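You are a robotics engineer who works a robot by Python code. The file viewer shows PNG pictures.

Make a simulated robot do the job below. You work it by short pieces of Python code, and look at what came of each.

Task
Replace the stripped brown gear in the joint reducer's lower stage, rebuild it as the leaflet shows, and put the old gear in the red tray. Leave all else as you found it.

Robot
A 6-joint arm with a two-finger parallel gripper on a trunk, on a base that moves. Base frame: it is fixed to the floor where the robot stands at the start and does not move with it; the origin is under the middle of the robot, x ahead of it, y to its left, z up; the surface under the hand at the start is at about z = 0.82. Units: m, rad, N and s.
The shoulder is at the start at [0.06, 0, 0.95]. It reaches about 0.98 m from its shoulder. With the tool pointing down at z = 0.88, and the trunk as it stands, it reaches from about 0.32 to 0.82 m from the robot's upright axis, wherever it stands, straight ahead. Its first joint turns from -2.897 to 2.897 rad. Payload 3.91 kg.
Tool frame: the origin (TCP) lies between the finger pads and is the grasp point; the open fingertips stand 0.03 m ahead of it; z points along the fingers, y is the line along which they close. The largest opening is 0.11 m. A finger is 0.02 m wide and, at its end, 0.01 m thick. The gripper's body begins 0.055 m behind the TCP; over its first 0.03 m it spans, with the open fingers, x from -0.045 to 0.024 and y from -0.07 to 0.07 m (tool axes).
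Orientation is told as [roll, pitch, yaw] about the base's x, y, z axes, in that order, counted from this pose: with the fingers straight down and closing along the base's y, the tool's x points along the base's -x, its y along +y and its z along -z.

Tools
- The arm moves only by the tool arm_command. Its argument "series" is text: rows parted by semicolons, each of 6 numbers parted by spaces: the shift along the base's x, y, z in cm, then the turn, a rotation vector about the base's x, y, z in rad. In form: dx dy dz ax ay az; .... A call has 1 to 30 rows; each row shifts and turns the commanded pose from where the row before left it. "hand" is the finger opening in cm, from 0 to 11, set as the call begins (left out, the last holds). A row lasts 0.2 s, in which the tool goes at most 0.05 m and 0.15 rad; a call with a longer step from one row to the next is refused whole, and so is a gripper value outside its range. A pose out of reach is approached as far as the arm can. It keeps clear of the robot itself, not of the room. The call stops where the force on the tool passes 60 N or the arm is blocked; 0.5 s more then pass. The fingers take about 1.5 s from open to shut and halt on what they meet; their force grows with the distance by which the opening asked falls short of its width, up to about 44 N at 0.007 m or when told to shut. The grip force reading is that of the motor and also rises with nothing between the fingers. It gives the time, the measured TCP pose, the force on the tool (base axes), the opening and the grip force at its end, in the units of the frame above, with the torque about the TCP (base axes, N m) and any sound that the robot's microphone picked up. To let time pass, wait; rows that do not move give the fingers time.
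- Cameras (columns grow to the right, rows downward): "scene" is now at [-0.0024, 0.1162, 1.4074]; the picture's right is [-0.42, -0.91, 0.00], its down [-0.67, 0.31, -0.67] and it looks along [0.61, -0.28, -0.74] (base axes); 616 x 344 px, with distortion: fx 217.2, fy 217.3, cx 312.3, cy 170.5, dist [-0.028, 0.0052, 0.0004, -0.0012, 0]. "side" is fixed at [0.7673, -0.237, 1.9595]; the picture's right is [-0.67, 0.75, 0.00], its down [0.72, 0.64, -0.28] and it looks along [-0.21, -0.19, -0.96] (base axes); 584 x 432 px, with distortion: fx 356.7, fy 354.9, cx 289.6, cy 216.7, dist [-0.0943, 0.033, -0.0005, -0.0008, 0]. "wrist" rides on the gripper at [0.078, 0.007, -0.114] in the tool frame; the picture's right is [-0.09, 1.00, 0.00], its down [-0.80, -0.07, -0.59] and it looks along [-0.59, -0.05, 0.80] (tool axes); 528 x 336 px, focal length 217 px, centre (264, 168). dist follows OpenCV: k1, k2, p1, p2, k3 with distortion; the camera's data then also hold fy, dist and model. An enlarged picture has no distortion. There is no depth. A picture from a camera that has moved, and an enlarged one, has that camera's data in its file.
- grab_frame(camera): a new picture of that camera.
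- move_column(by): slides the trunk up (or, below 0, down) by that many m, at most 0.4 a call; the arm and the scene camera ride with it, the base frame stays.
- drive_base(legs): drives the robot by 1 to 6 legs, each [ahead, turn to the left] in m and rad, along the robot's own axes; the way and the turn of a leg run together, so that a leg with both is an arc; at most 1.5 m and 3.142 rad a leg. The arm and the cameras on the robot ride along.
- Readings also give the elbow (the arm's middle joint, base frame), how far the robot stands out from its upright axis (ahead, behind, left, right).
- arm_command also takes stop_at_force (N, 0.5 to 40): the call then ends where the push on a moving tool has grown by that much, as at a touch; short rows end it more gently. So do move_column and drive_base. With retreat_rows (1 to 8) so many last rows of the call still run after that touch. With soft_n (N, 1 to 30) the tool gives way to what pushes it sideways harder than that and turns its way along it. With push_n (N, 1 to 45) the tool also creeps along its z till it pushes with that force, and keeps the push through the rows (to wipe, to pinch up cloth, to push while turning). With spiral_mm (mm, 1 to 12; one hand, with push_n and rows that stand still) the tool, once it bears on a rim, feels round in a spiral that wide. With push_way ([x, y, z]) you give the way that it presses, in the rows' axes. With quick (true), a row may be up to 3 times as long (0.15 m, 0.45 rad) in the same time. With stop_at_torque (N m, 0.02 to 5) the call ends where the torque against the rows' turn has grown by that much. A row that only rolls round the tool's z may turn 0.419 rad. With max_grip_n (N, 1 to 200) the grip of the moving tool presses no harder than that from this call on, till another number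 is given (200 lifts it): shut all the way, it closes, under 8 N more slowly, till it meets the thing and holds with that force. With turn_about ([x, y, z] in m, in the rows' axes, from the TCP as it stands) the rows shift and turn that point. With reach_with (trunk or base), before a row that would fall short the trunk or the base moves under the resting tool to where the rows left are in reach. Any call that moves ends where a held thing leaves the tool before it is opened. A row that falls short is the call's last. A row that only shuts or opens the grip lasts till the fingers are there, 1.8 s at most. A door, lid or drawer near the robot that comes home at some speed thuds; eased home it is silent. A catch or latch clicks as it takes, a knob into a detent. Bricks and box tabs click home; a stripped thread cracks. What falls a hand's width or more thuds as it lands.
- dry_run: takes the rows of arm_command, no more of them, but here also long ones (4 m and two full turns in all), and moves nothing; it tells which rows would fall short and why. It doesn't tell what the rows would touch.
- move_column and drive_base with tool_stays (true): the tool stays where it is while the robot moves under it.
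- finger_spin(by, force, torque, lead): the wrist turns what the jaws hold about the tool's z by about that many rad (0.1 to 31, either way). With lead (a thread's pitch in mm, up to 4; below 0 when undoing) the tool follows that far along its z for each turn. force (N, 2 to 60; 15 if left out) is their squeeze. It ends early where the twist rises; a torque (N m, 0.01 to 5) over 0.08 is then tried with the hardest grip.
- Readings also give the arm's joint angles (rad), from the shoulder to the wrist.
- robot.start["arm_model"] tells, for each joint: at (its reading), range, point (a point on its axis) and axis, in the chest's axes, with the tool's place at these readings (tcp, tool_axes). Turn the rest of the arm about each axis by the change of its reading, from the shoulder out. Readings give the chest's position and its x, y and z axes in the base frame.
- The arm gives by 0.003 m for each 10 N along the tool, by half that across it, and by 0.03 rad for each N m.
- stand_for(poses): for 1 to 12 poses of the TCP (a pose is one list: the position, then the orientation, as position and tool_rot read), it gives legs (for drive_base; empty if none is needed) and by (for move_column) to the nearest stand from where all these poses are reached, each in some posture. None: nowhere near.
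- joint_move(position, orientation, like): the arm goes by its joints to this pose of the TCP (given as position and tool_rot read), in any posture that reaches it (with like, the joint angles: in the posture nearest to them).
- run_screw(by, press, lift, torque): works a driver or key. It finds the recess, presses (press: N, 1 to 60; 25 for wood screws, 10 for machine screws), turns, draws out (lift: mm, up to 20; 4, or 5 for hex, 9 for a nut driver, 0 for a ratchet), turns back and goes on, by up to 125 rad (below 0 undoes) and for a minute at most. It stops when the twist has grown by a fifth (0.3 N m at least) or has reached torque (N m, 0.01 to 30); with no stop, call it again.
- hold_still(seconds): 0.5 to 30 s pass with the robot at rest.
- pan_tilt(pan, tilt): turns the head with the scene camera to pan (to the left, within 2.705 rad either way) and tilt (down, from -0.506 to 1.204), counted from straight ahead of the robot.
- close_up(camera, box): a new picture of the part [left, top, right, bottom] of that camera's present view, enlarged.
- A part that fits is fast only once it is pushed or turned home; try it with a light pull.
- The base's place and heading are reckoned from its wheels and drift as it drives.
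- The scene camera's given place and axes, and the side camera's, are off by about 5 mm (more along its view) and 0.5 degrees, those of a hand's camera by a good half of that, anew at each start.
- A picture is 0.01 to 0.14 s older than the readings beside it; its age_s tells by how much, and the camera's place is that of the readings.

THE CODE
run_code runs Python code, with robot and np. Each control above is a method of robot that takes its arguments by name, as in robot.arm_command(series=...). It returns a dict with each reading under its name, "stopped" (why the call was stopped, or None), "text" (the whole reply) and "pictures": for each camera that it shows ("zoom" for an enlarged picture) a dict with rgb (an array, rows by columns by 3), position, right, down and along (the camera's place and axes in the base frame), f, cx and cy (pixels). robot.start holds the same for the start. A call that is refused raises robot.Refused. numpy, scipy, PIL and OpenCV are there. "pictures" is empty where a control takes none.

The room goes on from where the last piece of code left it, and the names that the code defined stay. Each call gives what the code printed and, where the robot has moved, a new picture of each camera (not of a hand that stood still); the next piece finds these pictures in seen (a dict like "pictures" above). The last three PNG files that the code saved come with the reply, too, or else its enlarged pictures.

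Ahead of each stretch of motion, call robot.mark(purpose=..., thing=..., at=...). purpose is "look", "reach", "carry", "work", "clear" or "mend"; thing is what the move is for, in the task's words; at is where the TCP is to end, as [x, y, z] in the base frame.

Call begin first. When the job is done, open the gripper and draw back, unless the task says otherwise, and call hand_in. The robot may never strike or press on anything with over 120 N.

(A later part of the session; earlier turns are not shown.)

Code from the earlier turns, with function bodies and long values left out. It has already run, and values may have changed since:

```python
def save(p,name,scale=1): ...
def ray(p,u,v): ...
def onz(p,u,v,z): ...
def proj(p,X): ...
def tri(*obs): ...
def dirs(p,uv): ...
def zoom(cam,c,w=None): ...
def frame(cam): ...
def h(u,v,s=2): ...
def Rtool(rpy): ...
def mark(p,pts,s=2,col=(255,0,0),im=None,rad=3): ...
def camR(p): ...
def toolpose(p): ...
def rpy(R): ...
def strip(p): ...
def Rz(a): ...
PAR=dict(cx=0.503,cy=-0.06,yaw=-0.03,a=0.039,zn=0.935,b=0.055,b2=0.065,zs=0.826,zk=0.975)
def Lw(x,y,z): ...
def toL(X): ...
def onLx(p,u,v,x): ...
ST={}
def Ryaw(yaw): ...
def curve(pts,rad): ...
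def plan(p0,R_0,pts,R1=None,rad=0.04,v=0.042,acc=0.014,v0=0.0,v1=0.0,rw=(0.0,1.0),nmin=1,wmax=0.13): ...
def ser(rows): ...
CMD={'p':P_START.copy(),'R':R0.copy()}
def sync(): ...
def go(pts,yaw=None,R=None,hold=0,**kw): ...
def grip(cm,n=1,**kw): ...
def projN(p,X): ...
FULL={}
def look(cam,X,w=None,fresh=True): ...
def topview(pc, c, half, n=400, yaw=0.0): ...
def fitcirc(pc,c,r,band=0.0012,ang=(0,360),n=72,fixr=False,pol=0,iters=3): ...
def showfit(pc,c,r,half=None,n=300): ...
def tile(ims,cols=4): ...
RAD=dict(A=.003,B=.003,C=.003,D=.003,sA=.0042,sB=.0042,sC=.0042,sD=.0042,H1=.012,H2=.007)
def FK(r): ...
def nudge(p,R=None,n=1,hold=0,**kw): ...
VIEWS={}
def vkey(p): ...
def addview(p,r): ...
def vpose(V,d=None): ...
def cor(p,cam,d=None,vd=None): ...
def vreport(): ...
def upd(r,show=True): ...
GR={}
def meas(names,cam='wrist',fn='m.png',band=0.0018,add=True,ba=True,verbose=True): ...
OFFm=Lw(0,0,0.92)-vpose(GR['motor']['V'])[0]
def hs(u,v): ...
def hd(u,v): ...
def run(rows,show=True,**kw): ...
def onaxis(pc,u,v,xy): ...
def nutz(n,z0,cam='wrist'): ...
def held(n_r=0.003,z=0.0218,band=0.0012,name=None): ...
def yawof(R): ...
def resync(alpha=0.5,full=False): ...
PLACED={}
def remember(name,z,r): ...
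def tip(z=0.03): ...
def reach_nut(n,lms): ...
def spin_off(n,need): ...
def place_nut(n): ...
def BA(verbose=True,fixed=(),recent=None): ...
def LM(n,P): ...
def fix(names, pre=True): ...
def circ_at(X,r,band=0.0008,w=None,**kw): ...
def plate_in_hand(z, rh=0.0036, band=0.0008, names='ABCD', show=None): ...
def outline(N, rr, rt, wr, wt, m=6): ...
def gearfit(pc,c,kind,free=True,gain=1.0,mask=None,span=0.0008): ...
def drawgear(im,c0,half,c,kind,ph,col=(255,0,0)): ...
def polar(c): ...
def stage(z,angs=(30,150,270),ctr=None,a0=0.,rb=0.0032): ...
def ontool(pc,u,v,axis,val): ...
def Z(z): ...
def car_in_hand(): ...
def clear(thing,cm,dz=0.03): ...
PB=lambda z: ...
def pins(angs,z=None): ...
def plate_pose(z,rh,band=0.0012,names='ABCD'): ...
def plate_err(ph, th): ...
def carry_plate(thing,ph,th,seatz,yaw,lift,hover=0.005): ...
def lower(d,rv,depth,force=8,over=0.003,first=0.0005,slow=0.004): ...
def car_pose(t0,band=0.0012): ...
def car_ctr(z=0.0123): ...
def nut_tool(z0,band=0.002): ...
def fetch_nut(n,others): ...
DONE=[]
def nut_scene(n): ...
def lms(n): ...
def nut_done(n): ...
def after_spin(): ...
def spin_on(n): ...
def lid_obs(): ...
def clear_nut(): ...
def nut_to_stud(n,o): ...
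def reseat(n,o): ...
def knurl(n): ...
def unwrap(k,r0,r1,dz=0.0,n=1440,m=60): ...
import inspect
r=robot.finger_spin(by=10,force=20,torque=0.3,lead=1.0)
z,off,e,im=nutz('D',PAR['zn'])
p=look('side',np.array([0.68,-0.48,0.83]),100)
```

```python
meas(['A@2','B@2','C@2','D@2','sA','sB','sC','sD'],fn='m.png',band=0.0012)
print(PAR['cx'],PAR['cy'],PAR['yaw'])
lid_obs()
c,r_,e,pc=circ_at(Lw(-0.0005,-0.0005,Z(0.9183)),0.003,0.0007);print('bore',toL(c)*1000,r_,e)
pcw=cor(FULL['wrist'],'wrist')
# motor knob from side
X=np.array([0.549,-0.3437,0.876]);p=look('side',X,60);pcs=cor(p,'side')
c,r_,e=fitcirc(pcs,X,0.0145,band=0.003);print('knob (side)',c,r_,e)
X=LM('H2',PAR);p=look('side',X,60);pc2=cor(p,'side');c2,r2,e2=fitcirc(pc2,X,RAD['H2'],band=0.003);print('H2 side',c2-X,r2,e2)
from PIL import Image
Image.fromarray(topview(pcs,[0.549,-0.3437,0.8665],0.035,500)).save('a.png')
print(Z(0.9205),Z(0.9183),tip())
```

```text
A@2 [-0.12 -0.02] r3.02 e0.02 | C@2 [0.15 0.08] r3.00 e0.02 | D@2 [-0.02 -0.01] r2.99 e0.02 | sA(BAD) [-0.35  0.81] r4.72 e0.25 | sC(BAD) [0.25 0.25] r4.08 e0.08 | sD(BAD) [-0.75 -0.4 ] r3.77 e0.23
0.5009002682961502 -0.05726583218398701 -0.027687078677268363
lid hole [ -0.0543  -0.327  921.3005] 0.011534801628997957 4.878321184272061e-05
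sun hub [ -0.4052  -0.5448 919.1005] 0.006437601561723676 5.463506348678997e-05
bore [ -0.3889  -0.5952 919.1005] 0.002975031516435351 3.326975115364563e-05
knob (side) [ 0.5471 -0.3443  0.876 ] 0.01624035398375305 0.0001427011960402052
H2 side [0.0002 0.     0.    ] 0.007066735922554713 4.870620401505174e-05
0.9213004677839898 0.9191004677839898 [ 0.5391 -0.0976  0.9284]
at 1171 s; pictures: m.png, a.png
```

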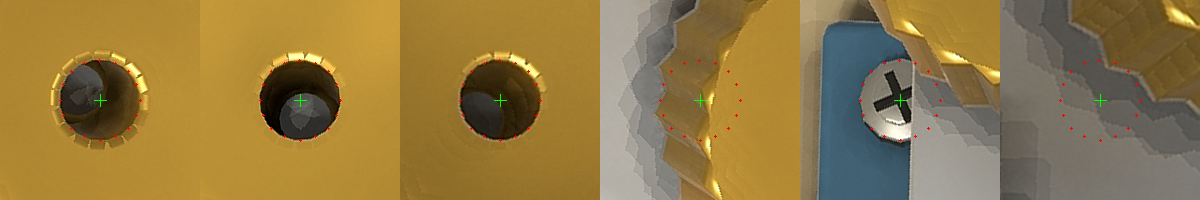

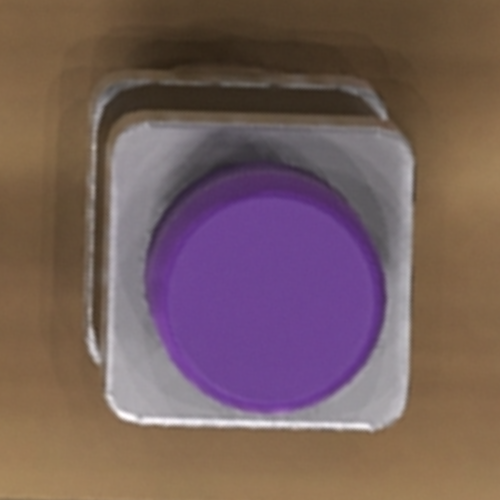

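```python
robot.mark(purpose='reach',thing='motor',at=[0.5483,-0.3438,0.887])
p=CMD['p']
go([[p[0],p[1],1.0],[0.5483,-0.3438,0.99],[0.5483,-0.3438,0.935]],yaw=PAR['yaw'],rw=(0.1,0.8),rad=0.04,hand=6.4)
meas(['H2'],fn=None)
X=np.array([0.5485,-0.344,0.8977])
c,r_,e,pc=circ_at(X,0.0145,0.002);print('knob',c,r_,e)
save(showfit(pc,c,r_),'a.png') if False else None
Image.fromarray(topview(cor(FULL['wrist'],'wrist'),[0.5485,-0.344,0.880],0.035,500)).save('a.png')
pz=look('wrist',np.array([0.5485,-0.344,0.88]),150);save(pz,'b.png',1.5)
```

```text
t=1173.6 p=[ 0.5484 -0.3449  0.935 ] rpy=[-0.0078  0.0026 -0.0285] F=[-0.1, 0.4, 0.4] T=[0.02, -0.02, 0.02] gap=0.064 grip=0.2 stop=None ['stops so far: 1, the hardest at 63 N']
   err mm [ 0.1127 -1.0991  0.0446] rot mrad [-7.6925  2.8313 -0.7669]
H2 [-0.53 -0.73] r7.12 e0.03
knob [ 0.5493 -0.3437  0.8977] 0.014695186378260996 5.500855415179872e-05
at 1174 s; pictures: scene, wrist, side, a.png, b.png
```

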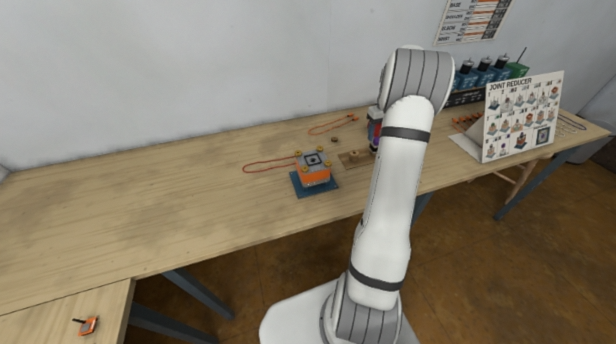

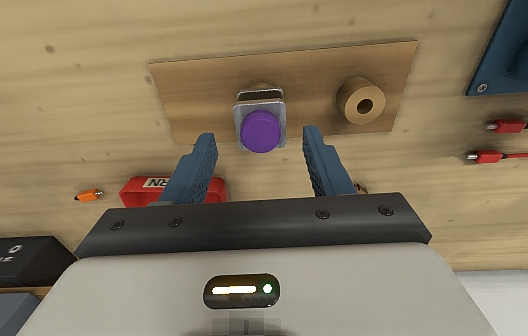

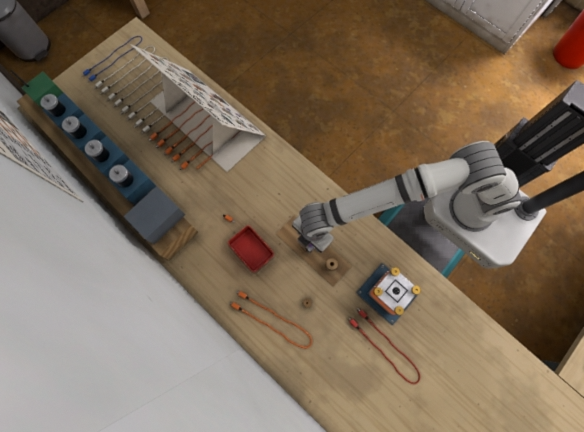

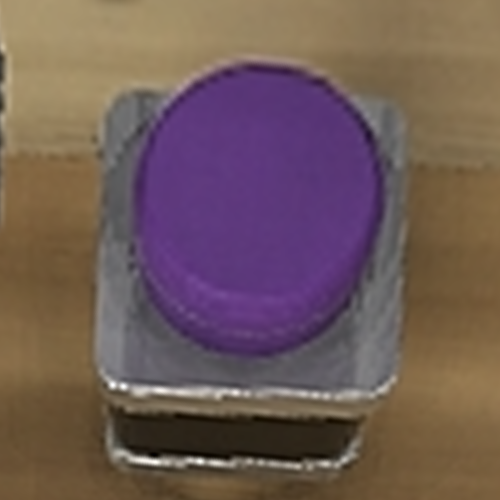

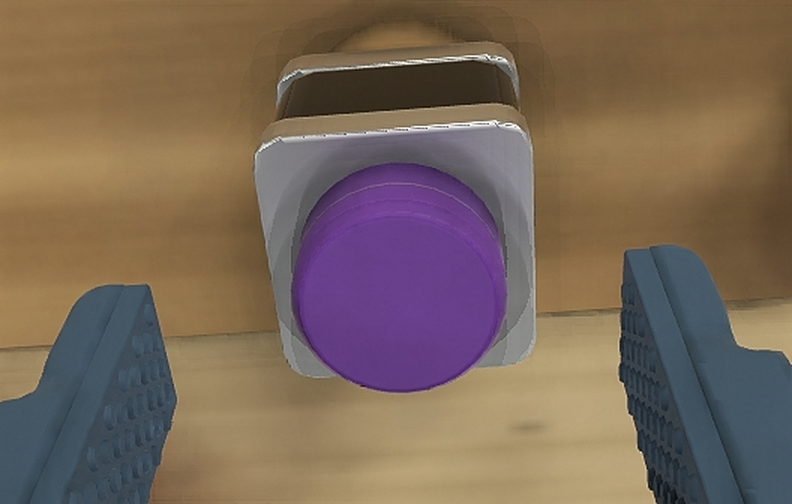

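```python
V=VIEWS[vkey(ST['w'])];print(vpose(V)[0],ST['p'],rpy(ST['R']),CMD['p'])
kn=c.copy()
resync(0.4)
go([[0.5490,-0.3437,0.8868]],yaw=PAR['yaw'],v=0.02,acc=0.008,stop_at_force=10) if False else go([[0.5490,-0.3437,0.8868]],yaw=PAR['yaw'],v=0.02,acc=0.008)
meas(['H2'],fn=None)
c,r_,e,pc=circ_at(np.array([0.5493,-0.3437,0.8977]),0.0147,0.001);print('knob',c,r_,e, 'hand',ST['p'])
```

```text
[ 0.5487 -0.3445  0.9353] [ 0.5487 -0.3445  0.9353] [-0.0075  0.0025 -0.0286] [ 0.5483 -0.3438  0.935 ]
t=1174.9 p=[ 0.5481 -0.3425  0.8872] rpy=[ 0.0005  0.0001 -0.0285] F=[0.7, 0.2, -0.3] T=[-0.01, 0.01, -0.01] gap=0.064 grip=0.0 stop=None ['stops so far: 1, the hardest at 63 N']
   err mm [-0.8994  1.2219  0.4152] rot mrad [ 0.4741  0.1264 -0.621 ]
H2 [-1.51 -0.4 ] r7.09 e0.03
knob [ 0.5494 -0.3436  0.8977] 0.014676283509637204 3.563642244144502e-05 hand [ 0.5491 -0.3424  0.8877]
at 1175 s; pictures: scene, wrist, side, 1412_zoom.png, 1413_zoom.png
```

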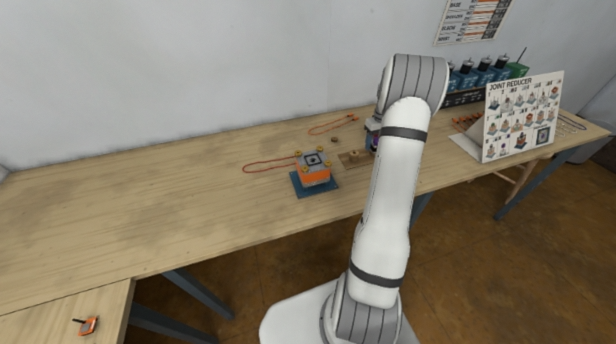

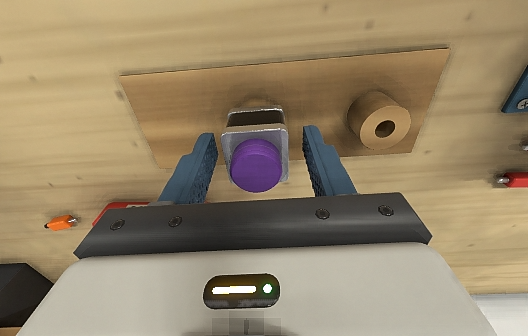

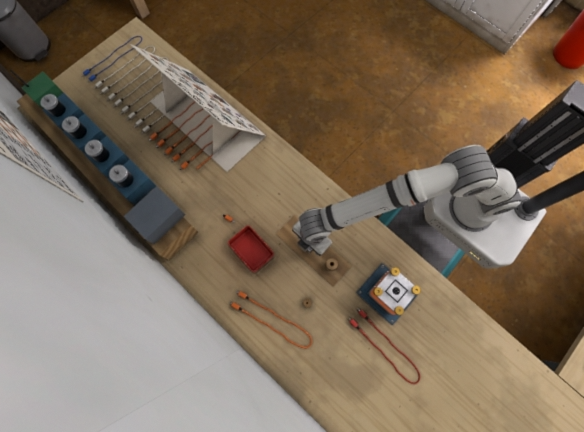

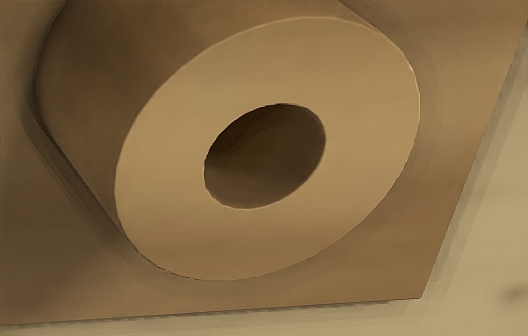

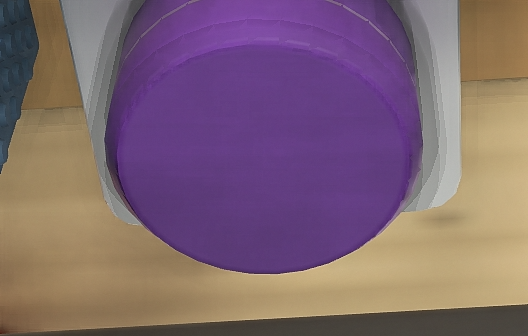

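```python
run([[0,-0.08,-0.05,0,0,0],[0,0,0,0,0,0],[0,0,0,0,0,0]],hand=0,max_grip_n=40)
meas(['H2'],fn=None)
c,r_,e,pc=circ_at(np.array([0.5493,-0.3434,0.8977]),0.0147,0.0012);print('knob',c,r_,e, 'hand',ST['p'])
knT=ST['R'].T@(c-ST['p']);print('knob in tool',knT*1000)
pz=look('wrist',np.array([0.5493,-0.3435,0.872]),130);save(pz,'b.png',1.5)
```

```text
t=1176.1 p=[ 0.5491 -0.3437  0.8869] rpy=[-0.0001 -0.0005 -0.0284] F=[-0.5, -0.6, 0.1] T=[0.01, -0.07, 0.03] gap=0.0417 grip=43.8 stop=None ['mean force: [-0.78, 0.02, 0.56]', 'stops so far: 1, the hardest at 63 N']
   err mm [0.0859 0.7992 0.5564] rot mrad [-0.0836 -0.5102 -0.4679]
H2 [0.57 0.08] r7.14 e0.04
knob [ 0.5497 -0.3438  0.8977] 0.014750314643461729 3.170148928224089e-05 hand [ 0.5487 -0.3437  0.8867]
knob in tool [ -1.0095  -0.1339 -11.0153]
at 1176 s; pictures: scene, wrist, side, b.png
```

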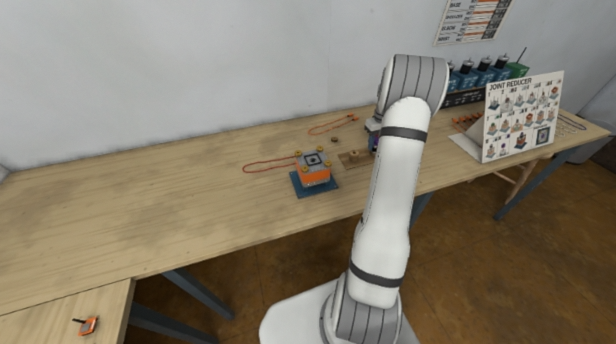

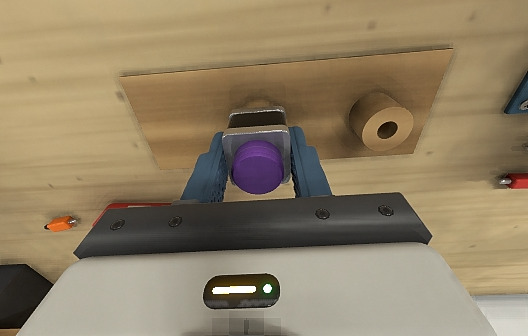

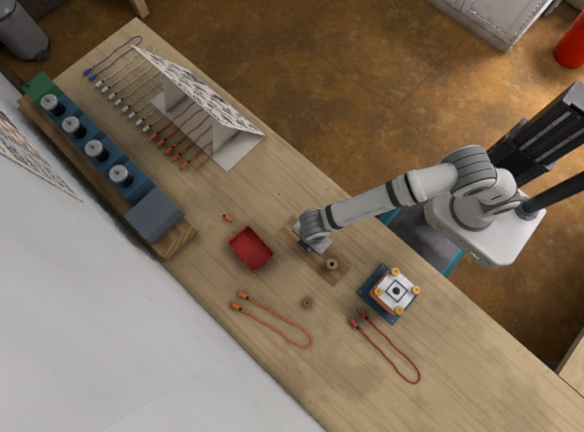

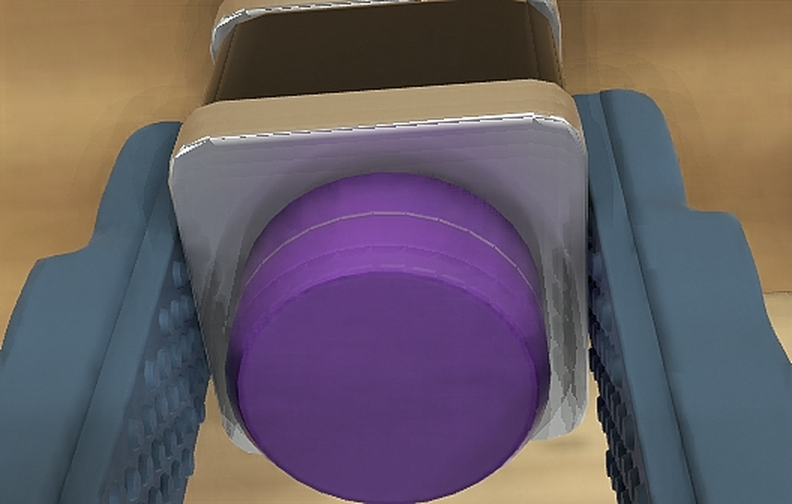

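```python
tgt=Lw(-0.0003,-0.0005,0.9213)
offm=np.array([0.0010,-0.0001,0])
robot.mark(purpose='carry',thing='motor',at=[round(tgt[0]-0.001,4),round(tgt[1],4),0.965])
resync(0.4);p=CMD['p'].copy()
h=tgt-offm
go([[p[0],p[1],0.95],[p[0]-0.005,p[1]+0.04,1.025],[h[0],h[1]-0.0005,1.025],[h[0],h[1]-0.0005,0.992]],yaw=PAR['yaw'],rad=0.03,v=0.036,acc=0.01)
meas(['sA','sB','H2','A@2','B@2'],fn='m.png')
print(ST['p'],rpy(ST['R']),toL(ST['p'])*1000)
pz=look('scene',np.array([0.5,-0.057,0.95]),80);save(pz,'a.png',1.5)
pz=look('wrist',np.array([0.49,-0.057,0.94]),150);save(pz,'b.png',1.5)
```

```text
t=1179.8 p=[ 0.4982 -0.0583  0.9916] rpy=[ 0.     -0.0003 -0.0282] F=[0.8, -0.2, -3.2] T=[0.0, 0.01, -0.02] gap=0.0417 grip=43.6 stop=None ['stops so far: 1, the hardest at 63 N']
   err mm [-1.3357 -0.1441 -0.3857] rot mrad [ 0.0277 -0.3227 -0.1455]
sA [-0.23  0.05] r4.16 e0.04 | sB [-0.21  0.21] r4.17 e0.03 | H2 [-0.14 -0.18] r7.13 e0.04 | A@2 [-0.31 -0.03] r3.00 e0.02 | B@2 [-0.32  0.13] r3.00 e0.02
[ 0.4986 -0.0584  0.9914] [-0.      0.     -0.0282] [ -2.2727  -1.1734 991.3937]
at 1180 s; pictures: scene, wrist, side, m.png, a.png, b.png
```

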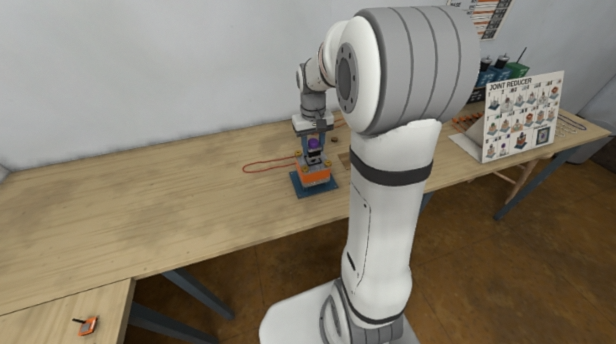

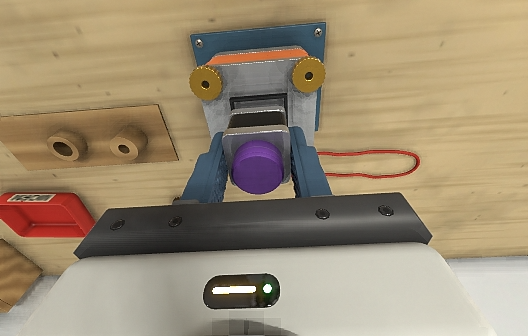

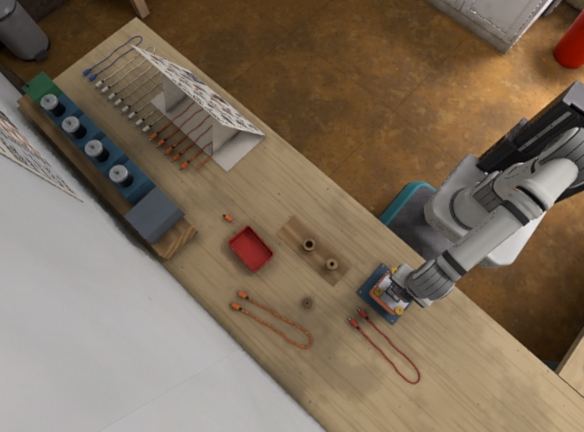

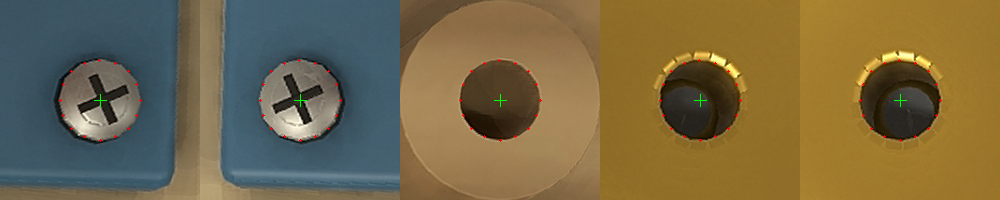

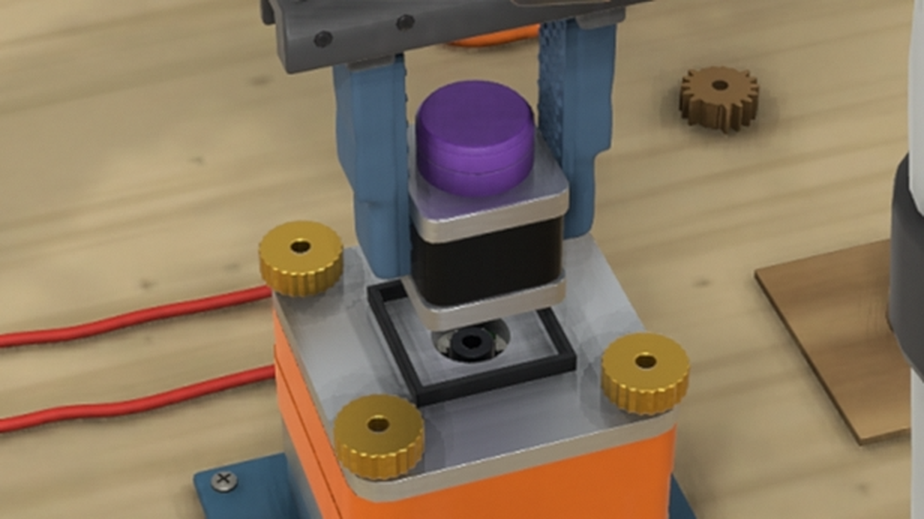

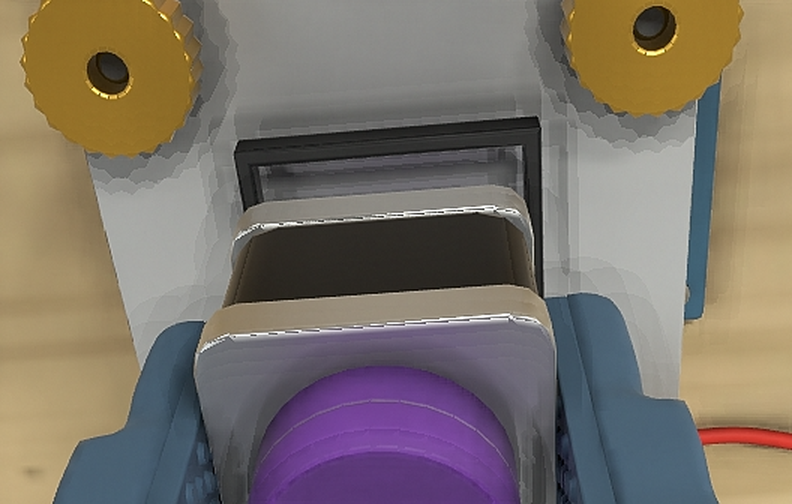

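```python
FULL['wrist']=frame('wrist')
Xk=ST['p']+ST['R']@knT
c,r_,e,pc=circ_at(Xk,0.0147,0.001);knT2=ST['R'].T@(c-ST['p']);print('knob in tool',knT2*1000,r_,e)
def mbase(): return ST['p']+ST['R']@np.array([knT2[0],knT2[1],0.0442])
tgt=Lw(-0.00022,-0.00045,0.9213)
d=tgt-mbase();print('need',d*1000)
run([[d[0]*100*0.5,d[1]*100*0.5,-0.3,0,0,0],[d[0]*100*0.5,d[1]*100*0.5,-0.3,0,0,0]],stop_at_force=4)
meas(['sA','sB','H2','A@2','B@2'],fn=None)
print('need',(tgt-mbase())*1000,rpy(ST['R']))
```

```text
knob in tool [ -1.0488  -0.1172 -11.0153] 0.014740404400115176 3.672036459851768e-05
need [  1.0276   0.8139 -25.8936]
t=1180.6 p=[ 0.4998 -0.0575  0.986 ] rpy=[ 0.0006 -0.0008 -0.0286] F=[0.0, 0.3, -2.5] T=[0.01, 0.03, -0.04] gap=0.0417 grip=43.4 stop=None ['stops so far: 1, the hardest at 63 N']
   err mm [-0.7741 -0.1438 -0.0284] rot mrad [ 0.545  -0.7885 -0.465 ]
sA [-0.28  0.37] r4.15 e0.03 | sB [-0.24  0.53] r4.18 e0.04 | H2 [-0.32  0.19] r7.13 e0.03 | A@2 [-0.32  0.21] r3.00 e0.02 | B@2 [-0.29  0.39] r3.01 e0.02
need [ -0.5866   0.2175 -20.2566] [ 0.0002 -0.0007 -0.0283]
at 1181 s; pictures: scene, wrist, side, 1443_zoom.png, 1444_zoom.png, 1445_zoom.png
```

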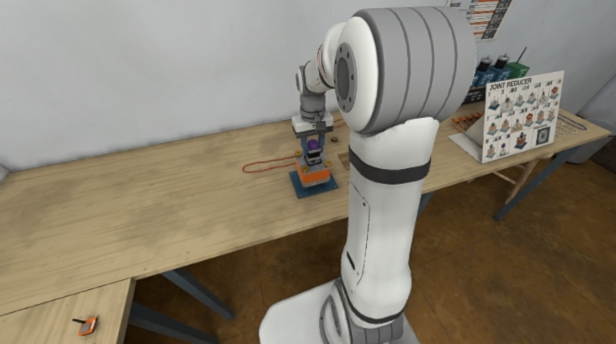

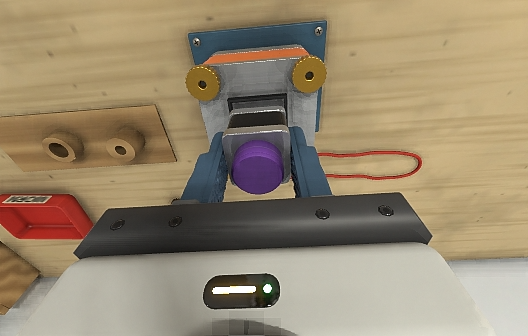

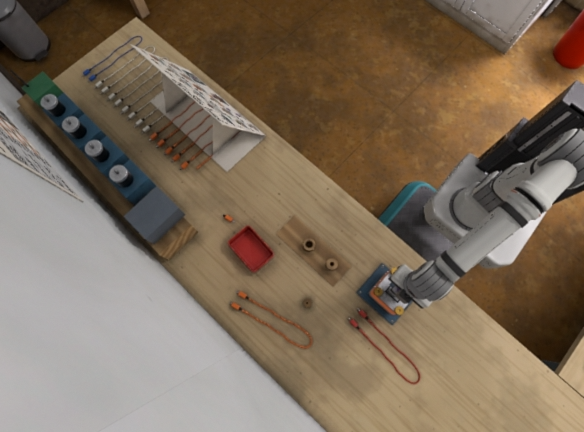

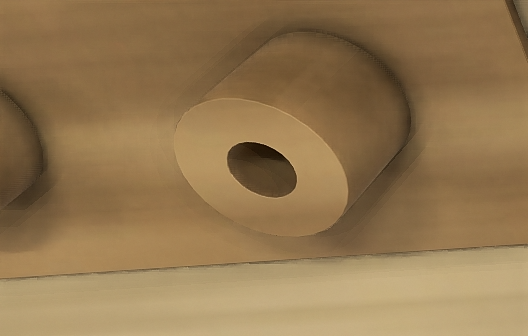

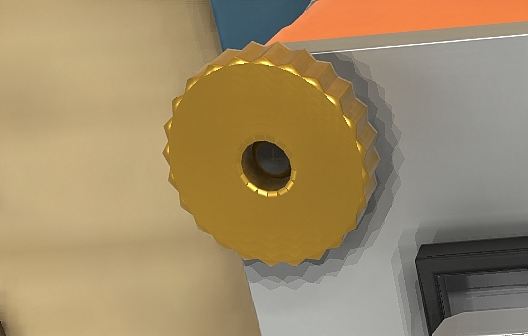

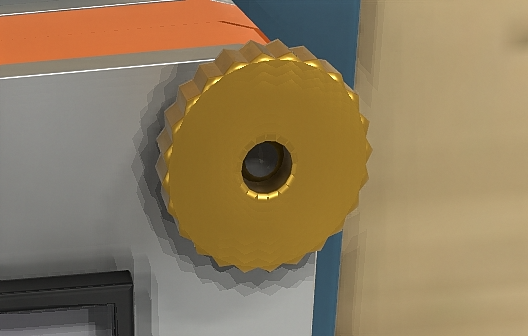

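```python
d=tgt-mbase()
r=lower(np.array([d[0]*0.7,d[1]*0.7,0]),np.zeros(3),0.0203,force=7,over=0.002)
meas(['sA','sB','H2','A@2','B@2'],fn=None)
print('need',(tgt-mbase())*1000,rpy(ST['R']))
pz=look('scene',np.array([0.5,-0.057,0.94]),70);save(pz,'a.png',1.5)
pz=look('wrist',np.array([0.485,-0.057,0.935]),130);save(pz,'b.png',1.5)
```

```text
t=1182.6 p=[ 0.4998 -0.0566  0.9704] rpy=[ 0.0003  0.0005 -0.0274] F=[0.9, -0.9, -2.2] T=[0.03, -0.04, 0.0] gap=0.0417 grip=43.9 stop=stopped in row 8: the force on the tool changed by as much as was asked; the commanded pose now lies on the row's line, as far along as the tool got ['stops so far: 1, the hardest at 63 N', "stopped in row 8: the force on the tool changed by as much as was asked; the commanded pose now lies on the row's line, as far along as the tool got"]
   err mm [-0.3867  0.6297  0.    ] rot mrad [0.3406 0.5026 0.7142]
sA [-0.71  0.69] r4.16 e0.04 | sB [-0.68  0.82] r4.18 e0.04 | H2 [-0.8   0.79] r7.11 e0.04 | A@2 [-0.48  0.5 ] r3.00 e0.02 | B@2 [-0.47  0.66] r3.01 e0.02
need [-0.732  -0.4157 -4.7611] [-0.0004 -0.0004 -0.0272]
at 1183 s; pictures: scene, wrist, side, a.png, b.png
```

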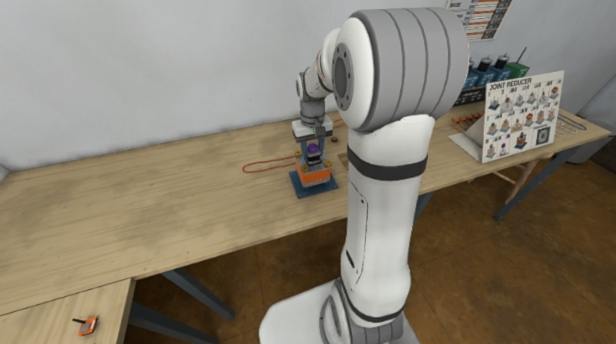

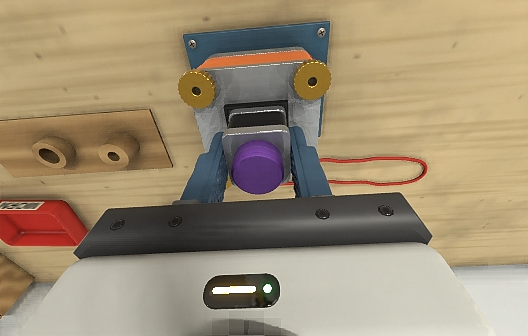

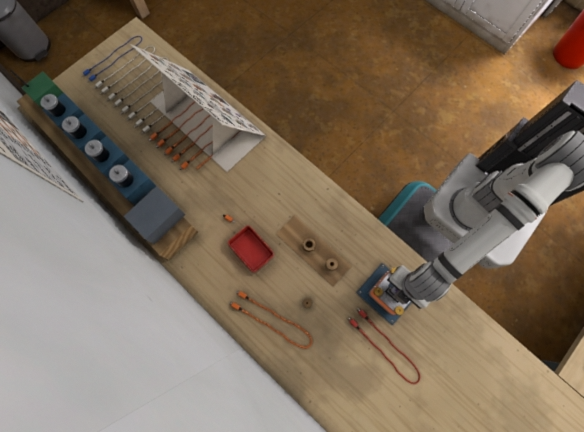

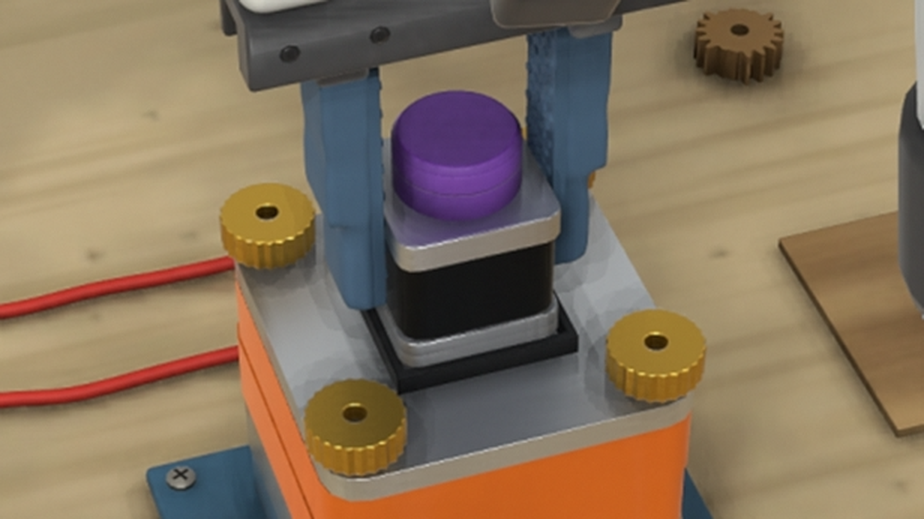

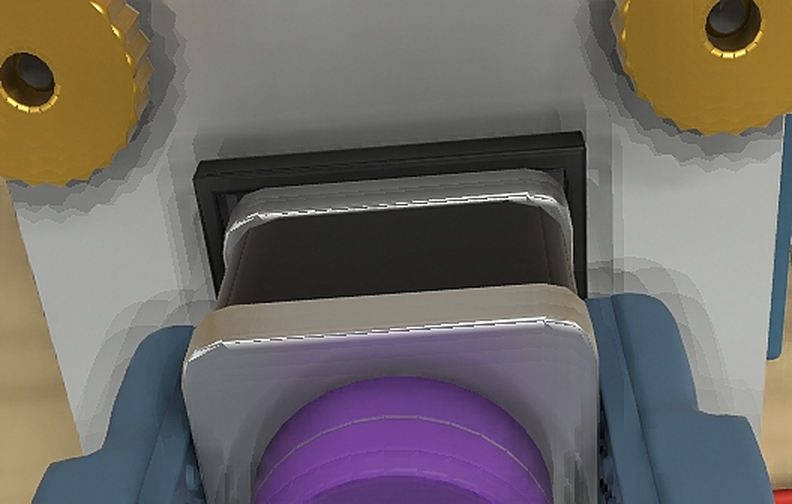

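```python
FULL['wrist']=frame('wrist')
p=look('wrist',Lw(-0.02,0,0.926),110,fresh=False);pc=cor(p,'wrist')
im=topview(pc,Lw(-0.008,-0.0004,0.9262),0.028,1120,yaw=PAR['yaw'])
Image.fromarray(im[400:1000]).save('a.png')
# 20 px per mm; column 560 = local y -0.4 ; row 160 (in the crop) = local x -8
p=look('scene',Lw(0,0,0.926),57);pcs=cor(p,'scene')
Image.fromarray(topview(pcs,Lw(0,0,0.9262),0.032,800,yaw=PAR['yaw'])).save('b.png')
```

```text
at 1183 s; pictures: a.png, b.png
```

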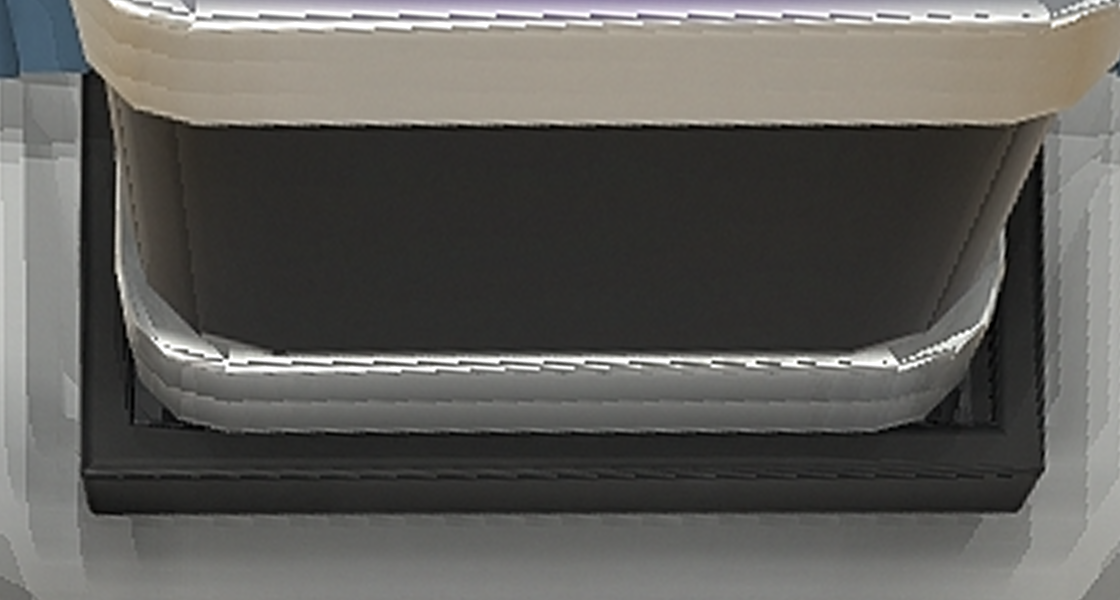

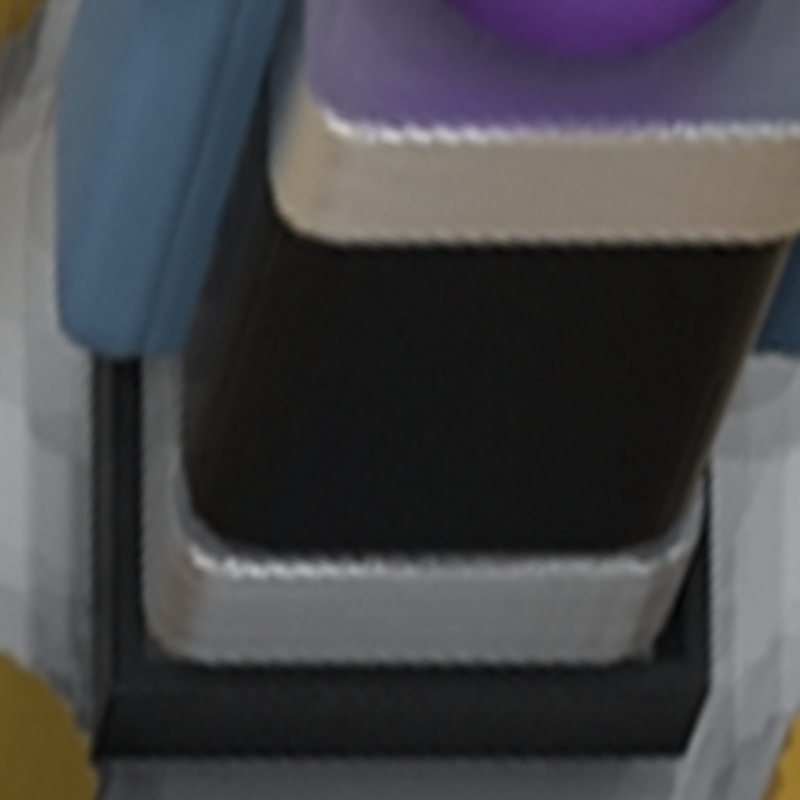

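```python
ims=[]
for sy in (1,-1):
    X=Lw(-0.0185,sy*0.0185-0.0005,0.9262)
    p=look('wrist',X,60,fresh=False);pc=cor(p,'wrist')
    im=topview(pc,X,0.007,560,yaw=PAR['yaw'])
    ims.append((255*(im/255.)**0.55).astype(np.uint8))
Image.fromarray(np.hstack(ims)).save('a.png')
p=look('wrist',ST['p']+np.array([0,0,-0.005]),130,fresh=False);pc=cor(p,'wrist')
zt=mbase()[2]+0.038
Image.fromarray(topview(pc,Lw(0,0,zt),0.028,840,yaw=PAR['yaw'])).save('b.png')
print(toL(ST['p'])*1000,zt)
```

```text
[ -0.5599   0.1036 970.2607] 0.9640611252992297
at 1183 s; pictures: a.png, b.png
```

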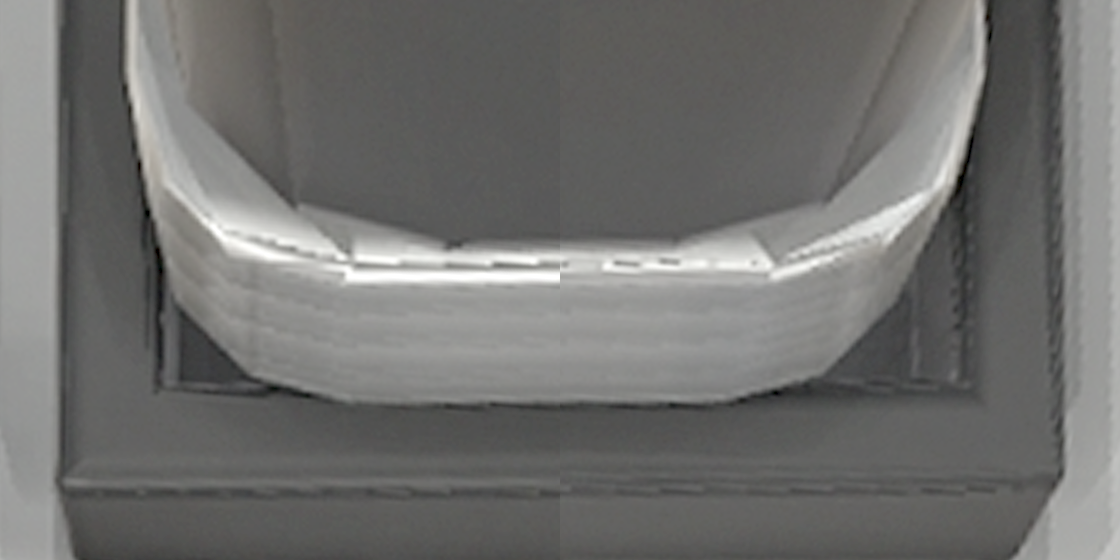

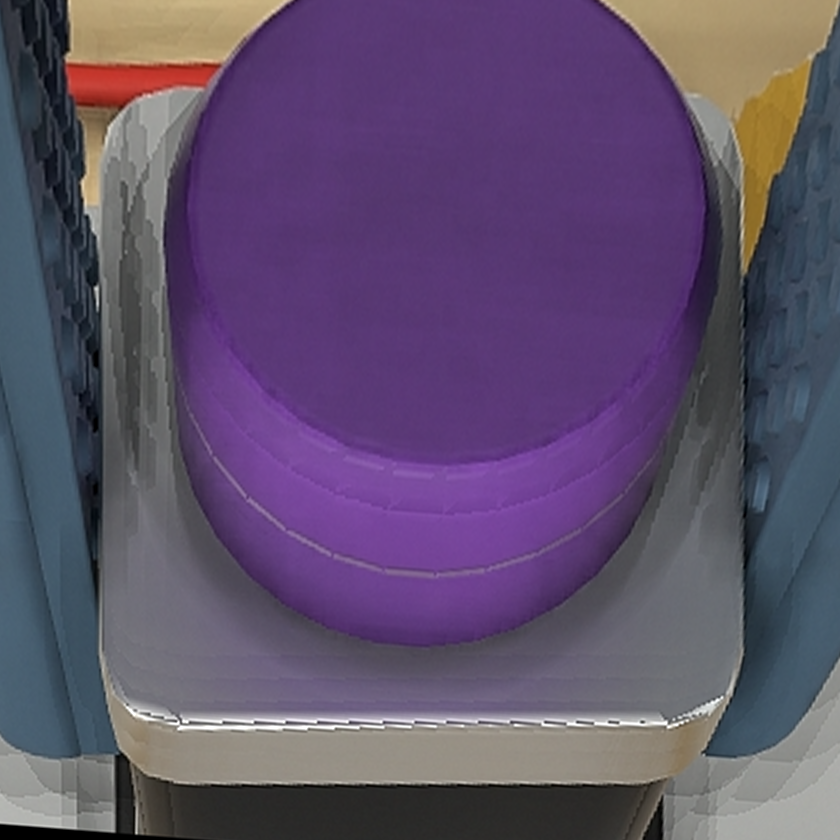

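```python
Xk=ST['p']+ST['R']@knT2
c,r_,e,pc=circ_at(Xk,0.0147,0.001);print('knob in tool now',ST['R'].T@(c-ST['p'])*1000,r_,e)
# compare with the wrist picture at the last hover, as the motor rides with the camera
print(seen['wrist']['rgb'].shape)
print([ (k,V['t']) for k,V in list(VIEWS.items())[-8:]])
```

```text
knob in tool now [ -1.0591  -0.1244 -11.0153] 0.014745802250622329 3.550166132682952e-05
(336, 528, 3)
[((np.float64(0.6102), np.float64(-0.0606), np.float64(1.0751), np.float64(-0.5328), np.float64(-0.2769), np.float64(-0.7997)), 1126.3), ((np.float64(0.4884), np.float64(-0.0379), np.float64(1.072), np.float64(0.3881), np.float64(-0.45), np.float64(-0.8042)), 1171.0), ((np.float64(0.4712), np.float64(-0.3343), np.float64(1.0495), np.float64(0.5884), np.float64(-0.0753), np.float64(-0.8051)), 1173.6), ((np.float64(0.4696), np.float64(-0.3327), np.float64(1.0017), np.float64(0.5903), np.float64(-0.069), np.float64(-0.8042)), 1174.9), ((np.float64(0.4719), np.float64(-0.3342), np.float64(1.0005), np.float64(0.5907), np.float64(-0.0697), np.float64(-0.8039)), 1176.1), ((np.float64(0.4201), np.float64(-0.0492), np.float64(1.1053), np.float64(0.5907), np.float64(-0.0696), np.float64(-0.8039)), 1179.8), ((np.float64(0.422), np.float64(-0.0479), np.float64(1.1005), np.float64(0.5913), np.float64(-0.0688), np.float64(-0.8035)), 1180.6), ((np.float64(0.421), np.float64(-0.0475), np.float64(1.0848), np.float64(0.5897), np.float64(-0.0684), np.float64(-0.8047)), 1182.6)]
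at 1183 s; pictures: 1467_zoom.png
```

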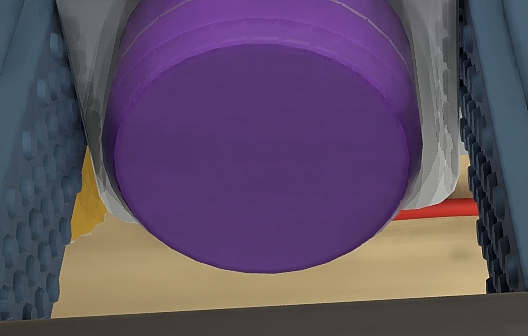

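```python
r=run([[0.07,-0.04,0.02,0,0,0],[0,0,-0.1,0,0,0],[0,0,-0.15,0,0,0],[0,0,-0.15,0,0,0],[0,0,-0.15,0,0,0],[0,0,-0.15,0,0,0],[0,0,-0.1,0,0,0]],stop_at_force=8)
meas(['sA','sB','H2','A@2','B@2'],fn=None)
print('need',(tgt-mbase())*1000,rpy(ST['R']))
def corners():
    ims=[]
    for sy in (1,-1):
        X=Lw(-0.0185,sy*0.0185-0.0005,0.9262)
        p=look('wrist',X,60,fresh=False);pc=cor(p,'wrist')
        im=topview(pc,X,0.007,560,yaw=PAR['yaw'])
        ims.append((255*(im/255.)**0.55).astype(np.uint8))
    Image.fromarray(np.hstack(ims)).save('b.png')
corners()
pz=look('scene',np.array([0.5,-0.057,0.94]),70);save(pz,'a.png',1.5)
```

```text
t=1184.2 p=[ 0.5001 -0.057   0.9653] rpy=[-0.0011 -0.0035 -0.0275] F=[1.3, -1.0, 4.6] T=[-0.03, -0.09, 0.02] gap=0.0417 grip=43.3 stop=None ['stops so far: 1, the hardest at 63 N']
   err mm [-0.8033  0.5599  2.6937] rot mrad [-1.1998 -3.4957  0.5856]
sA [-0.55  0.54] r4.16 e0.04 | sB [-0.61  0.35] r4.17 e0.04 | H2 [-0.67  0.56] r7.12 e0.04 | A@2 [-0.86  0.56] r2.99 e0.02 | B@2 [-0.89  0.37] r2.99 e0.02
need [-1.3249 -0.0489 -0.076 ] [-0.001  -0.0027 -0.0276]
at 1184 s; pictures: scene, wrist, side, b.png, a.png
```

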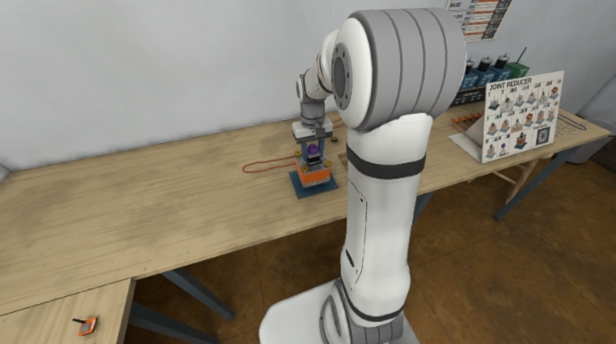

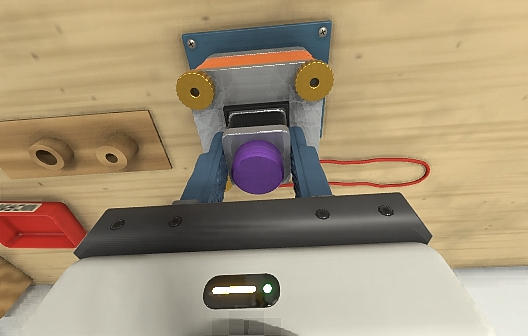

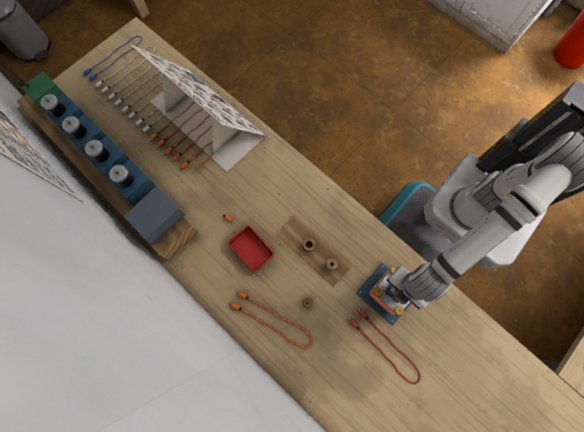

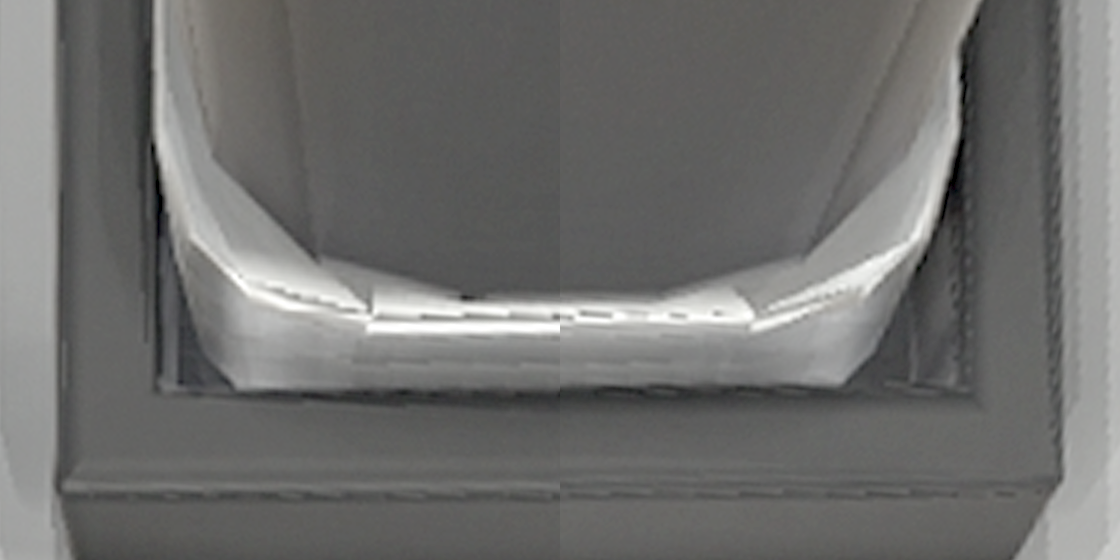

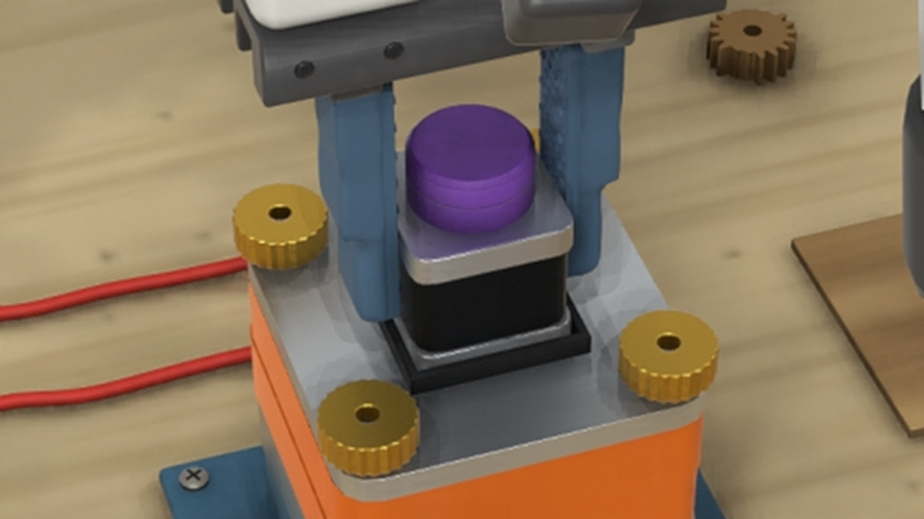

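```python
robot.mark(purpose='work',thing='motor',at=[0.5005,-0.057,0.965])
r=run([[0,0,-0.15,0,0,0]]*4+[[0,0,0,0,0,0]]*2,stop_at_force=25)
print(r['text'])
meas(['sA','sB','H2','A@2','B@2'],fn=None)
print('need',(tgt-mbase())*1000,rpy(ST['R']))
Xk=ST['p']+ST['R']@knT2
c,r_,e,pc=circ_at(Xk,0.0147,0.001);print('knob in tool now',ST['R'].T@(c-ST['p'])*1000,r_,e)
corners()
```

```text
t=1185.6 p=[ 0.5018 -0.0578  0.9646] rpy=[ 0.0002 -0.0045 -0.0272] F=[2.8, -1.1, 15.4] T=[0.0, 0.12, 0.04] gap=0.0417 grip=44.0 stop=None ['mean force: [2.21, -0.76, 16.73]', 'heard: snap', 'stops so far: 1, the hardest at 63 N']
   err mm [ 0.9259 -0.1757  8.0489] rot mrad [ 0.0613 -4.4817  0.8787]
time_s: 1185.6
position: [0.5018, -0.0582, 0.9637]
tool_rot: [0.001, -0.005, -0.029]
ft_force: [2.8, -1.1, 15.4]
mean force: [2.21, -0.76, 16.73]
wrist_torque: [0.0, 0.12, 0.04]
finger_gap: 0.0417
finger_force: 44.0
joint angles: [0.129, 0.19, 0.0, 1.946, 0.0, 1.002, -0.101]
elbow: [0.1707, -0.0146, 1.3362]
joints allow a turn about the tool's z of: [2.967, -2.793]
trunk travel left (down, up): [-0.375, 0.235]
robot x, y, heading: [-0.0036, -0.0005, -0.001]
stands out: [0.549, 0.26, 0.263, 0.263]
chest position: [-0.0002, -0.0002, 0.9503]
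chest axes: [[1.0, 0.0, 0.0007], [0.0, 1.0, 0.0], [-0.0007, 0.0, 1.0]]
head pan, tilt: [-0.351, 0.801]
heard: snap
stops so far: 1, the hardest at 63 N
sA [0.83 0.12] r4.15 e0.05 | sB [0.83 0.1 ] r4.17 e0.03 | H2 [0.72 0.09] r7.12 e0.03 | A@2 [ 0.68 -0.05] r3.00 e0.02 | B@2 [ 0.7  -0.03] r3.00 e0.02
need [-1.7042  0.1961  0.8571] [-0.0003 -0.0039 -0.0272]
knob in tool now [ -1.1134  -0.1235 -11.015 ] 0.014752768159637735 3.08180105541506e-05
at 1186 s; pictures: scene, wrist, side, b.png
```

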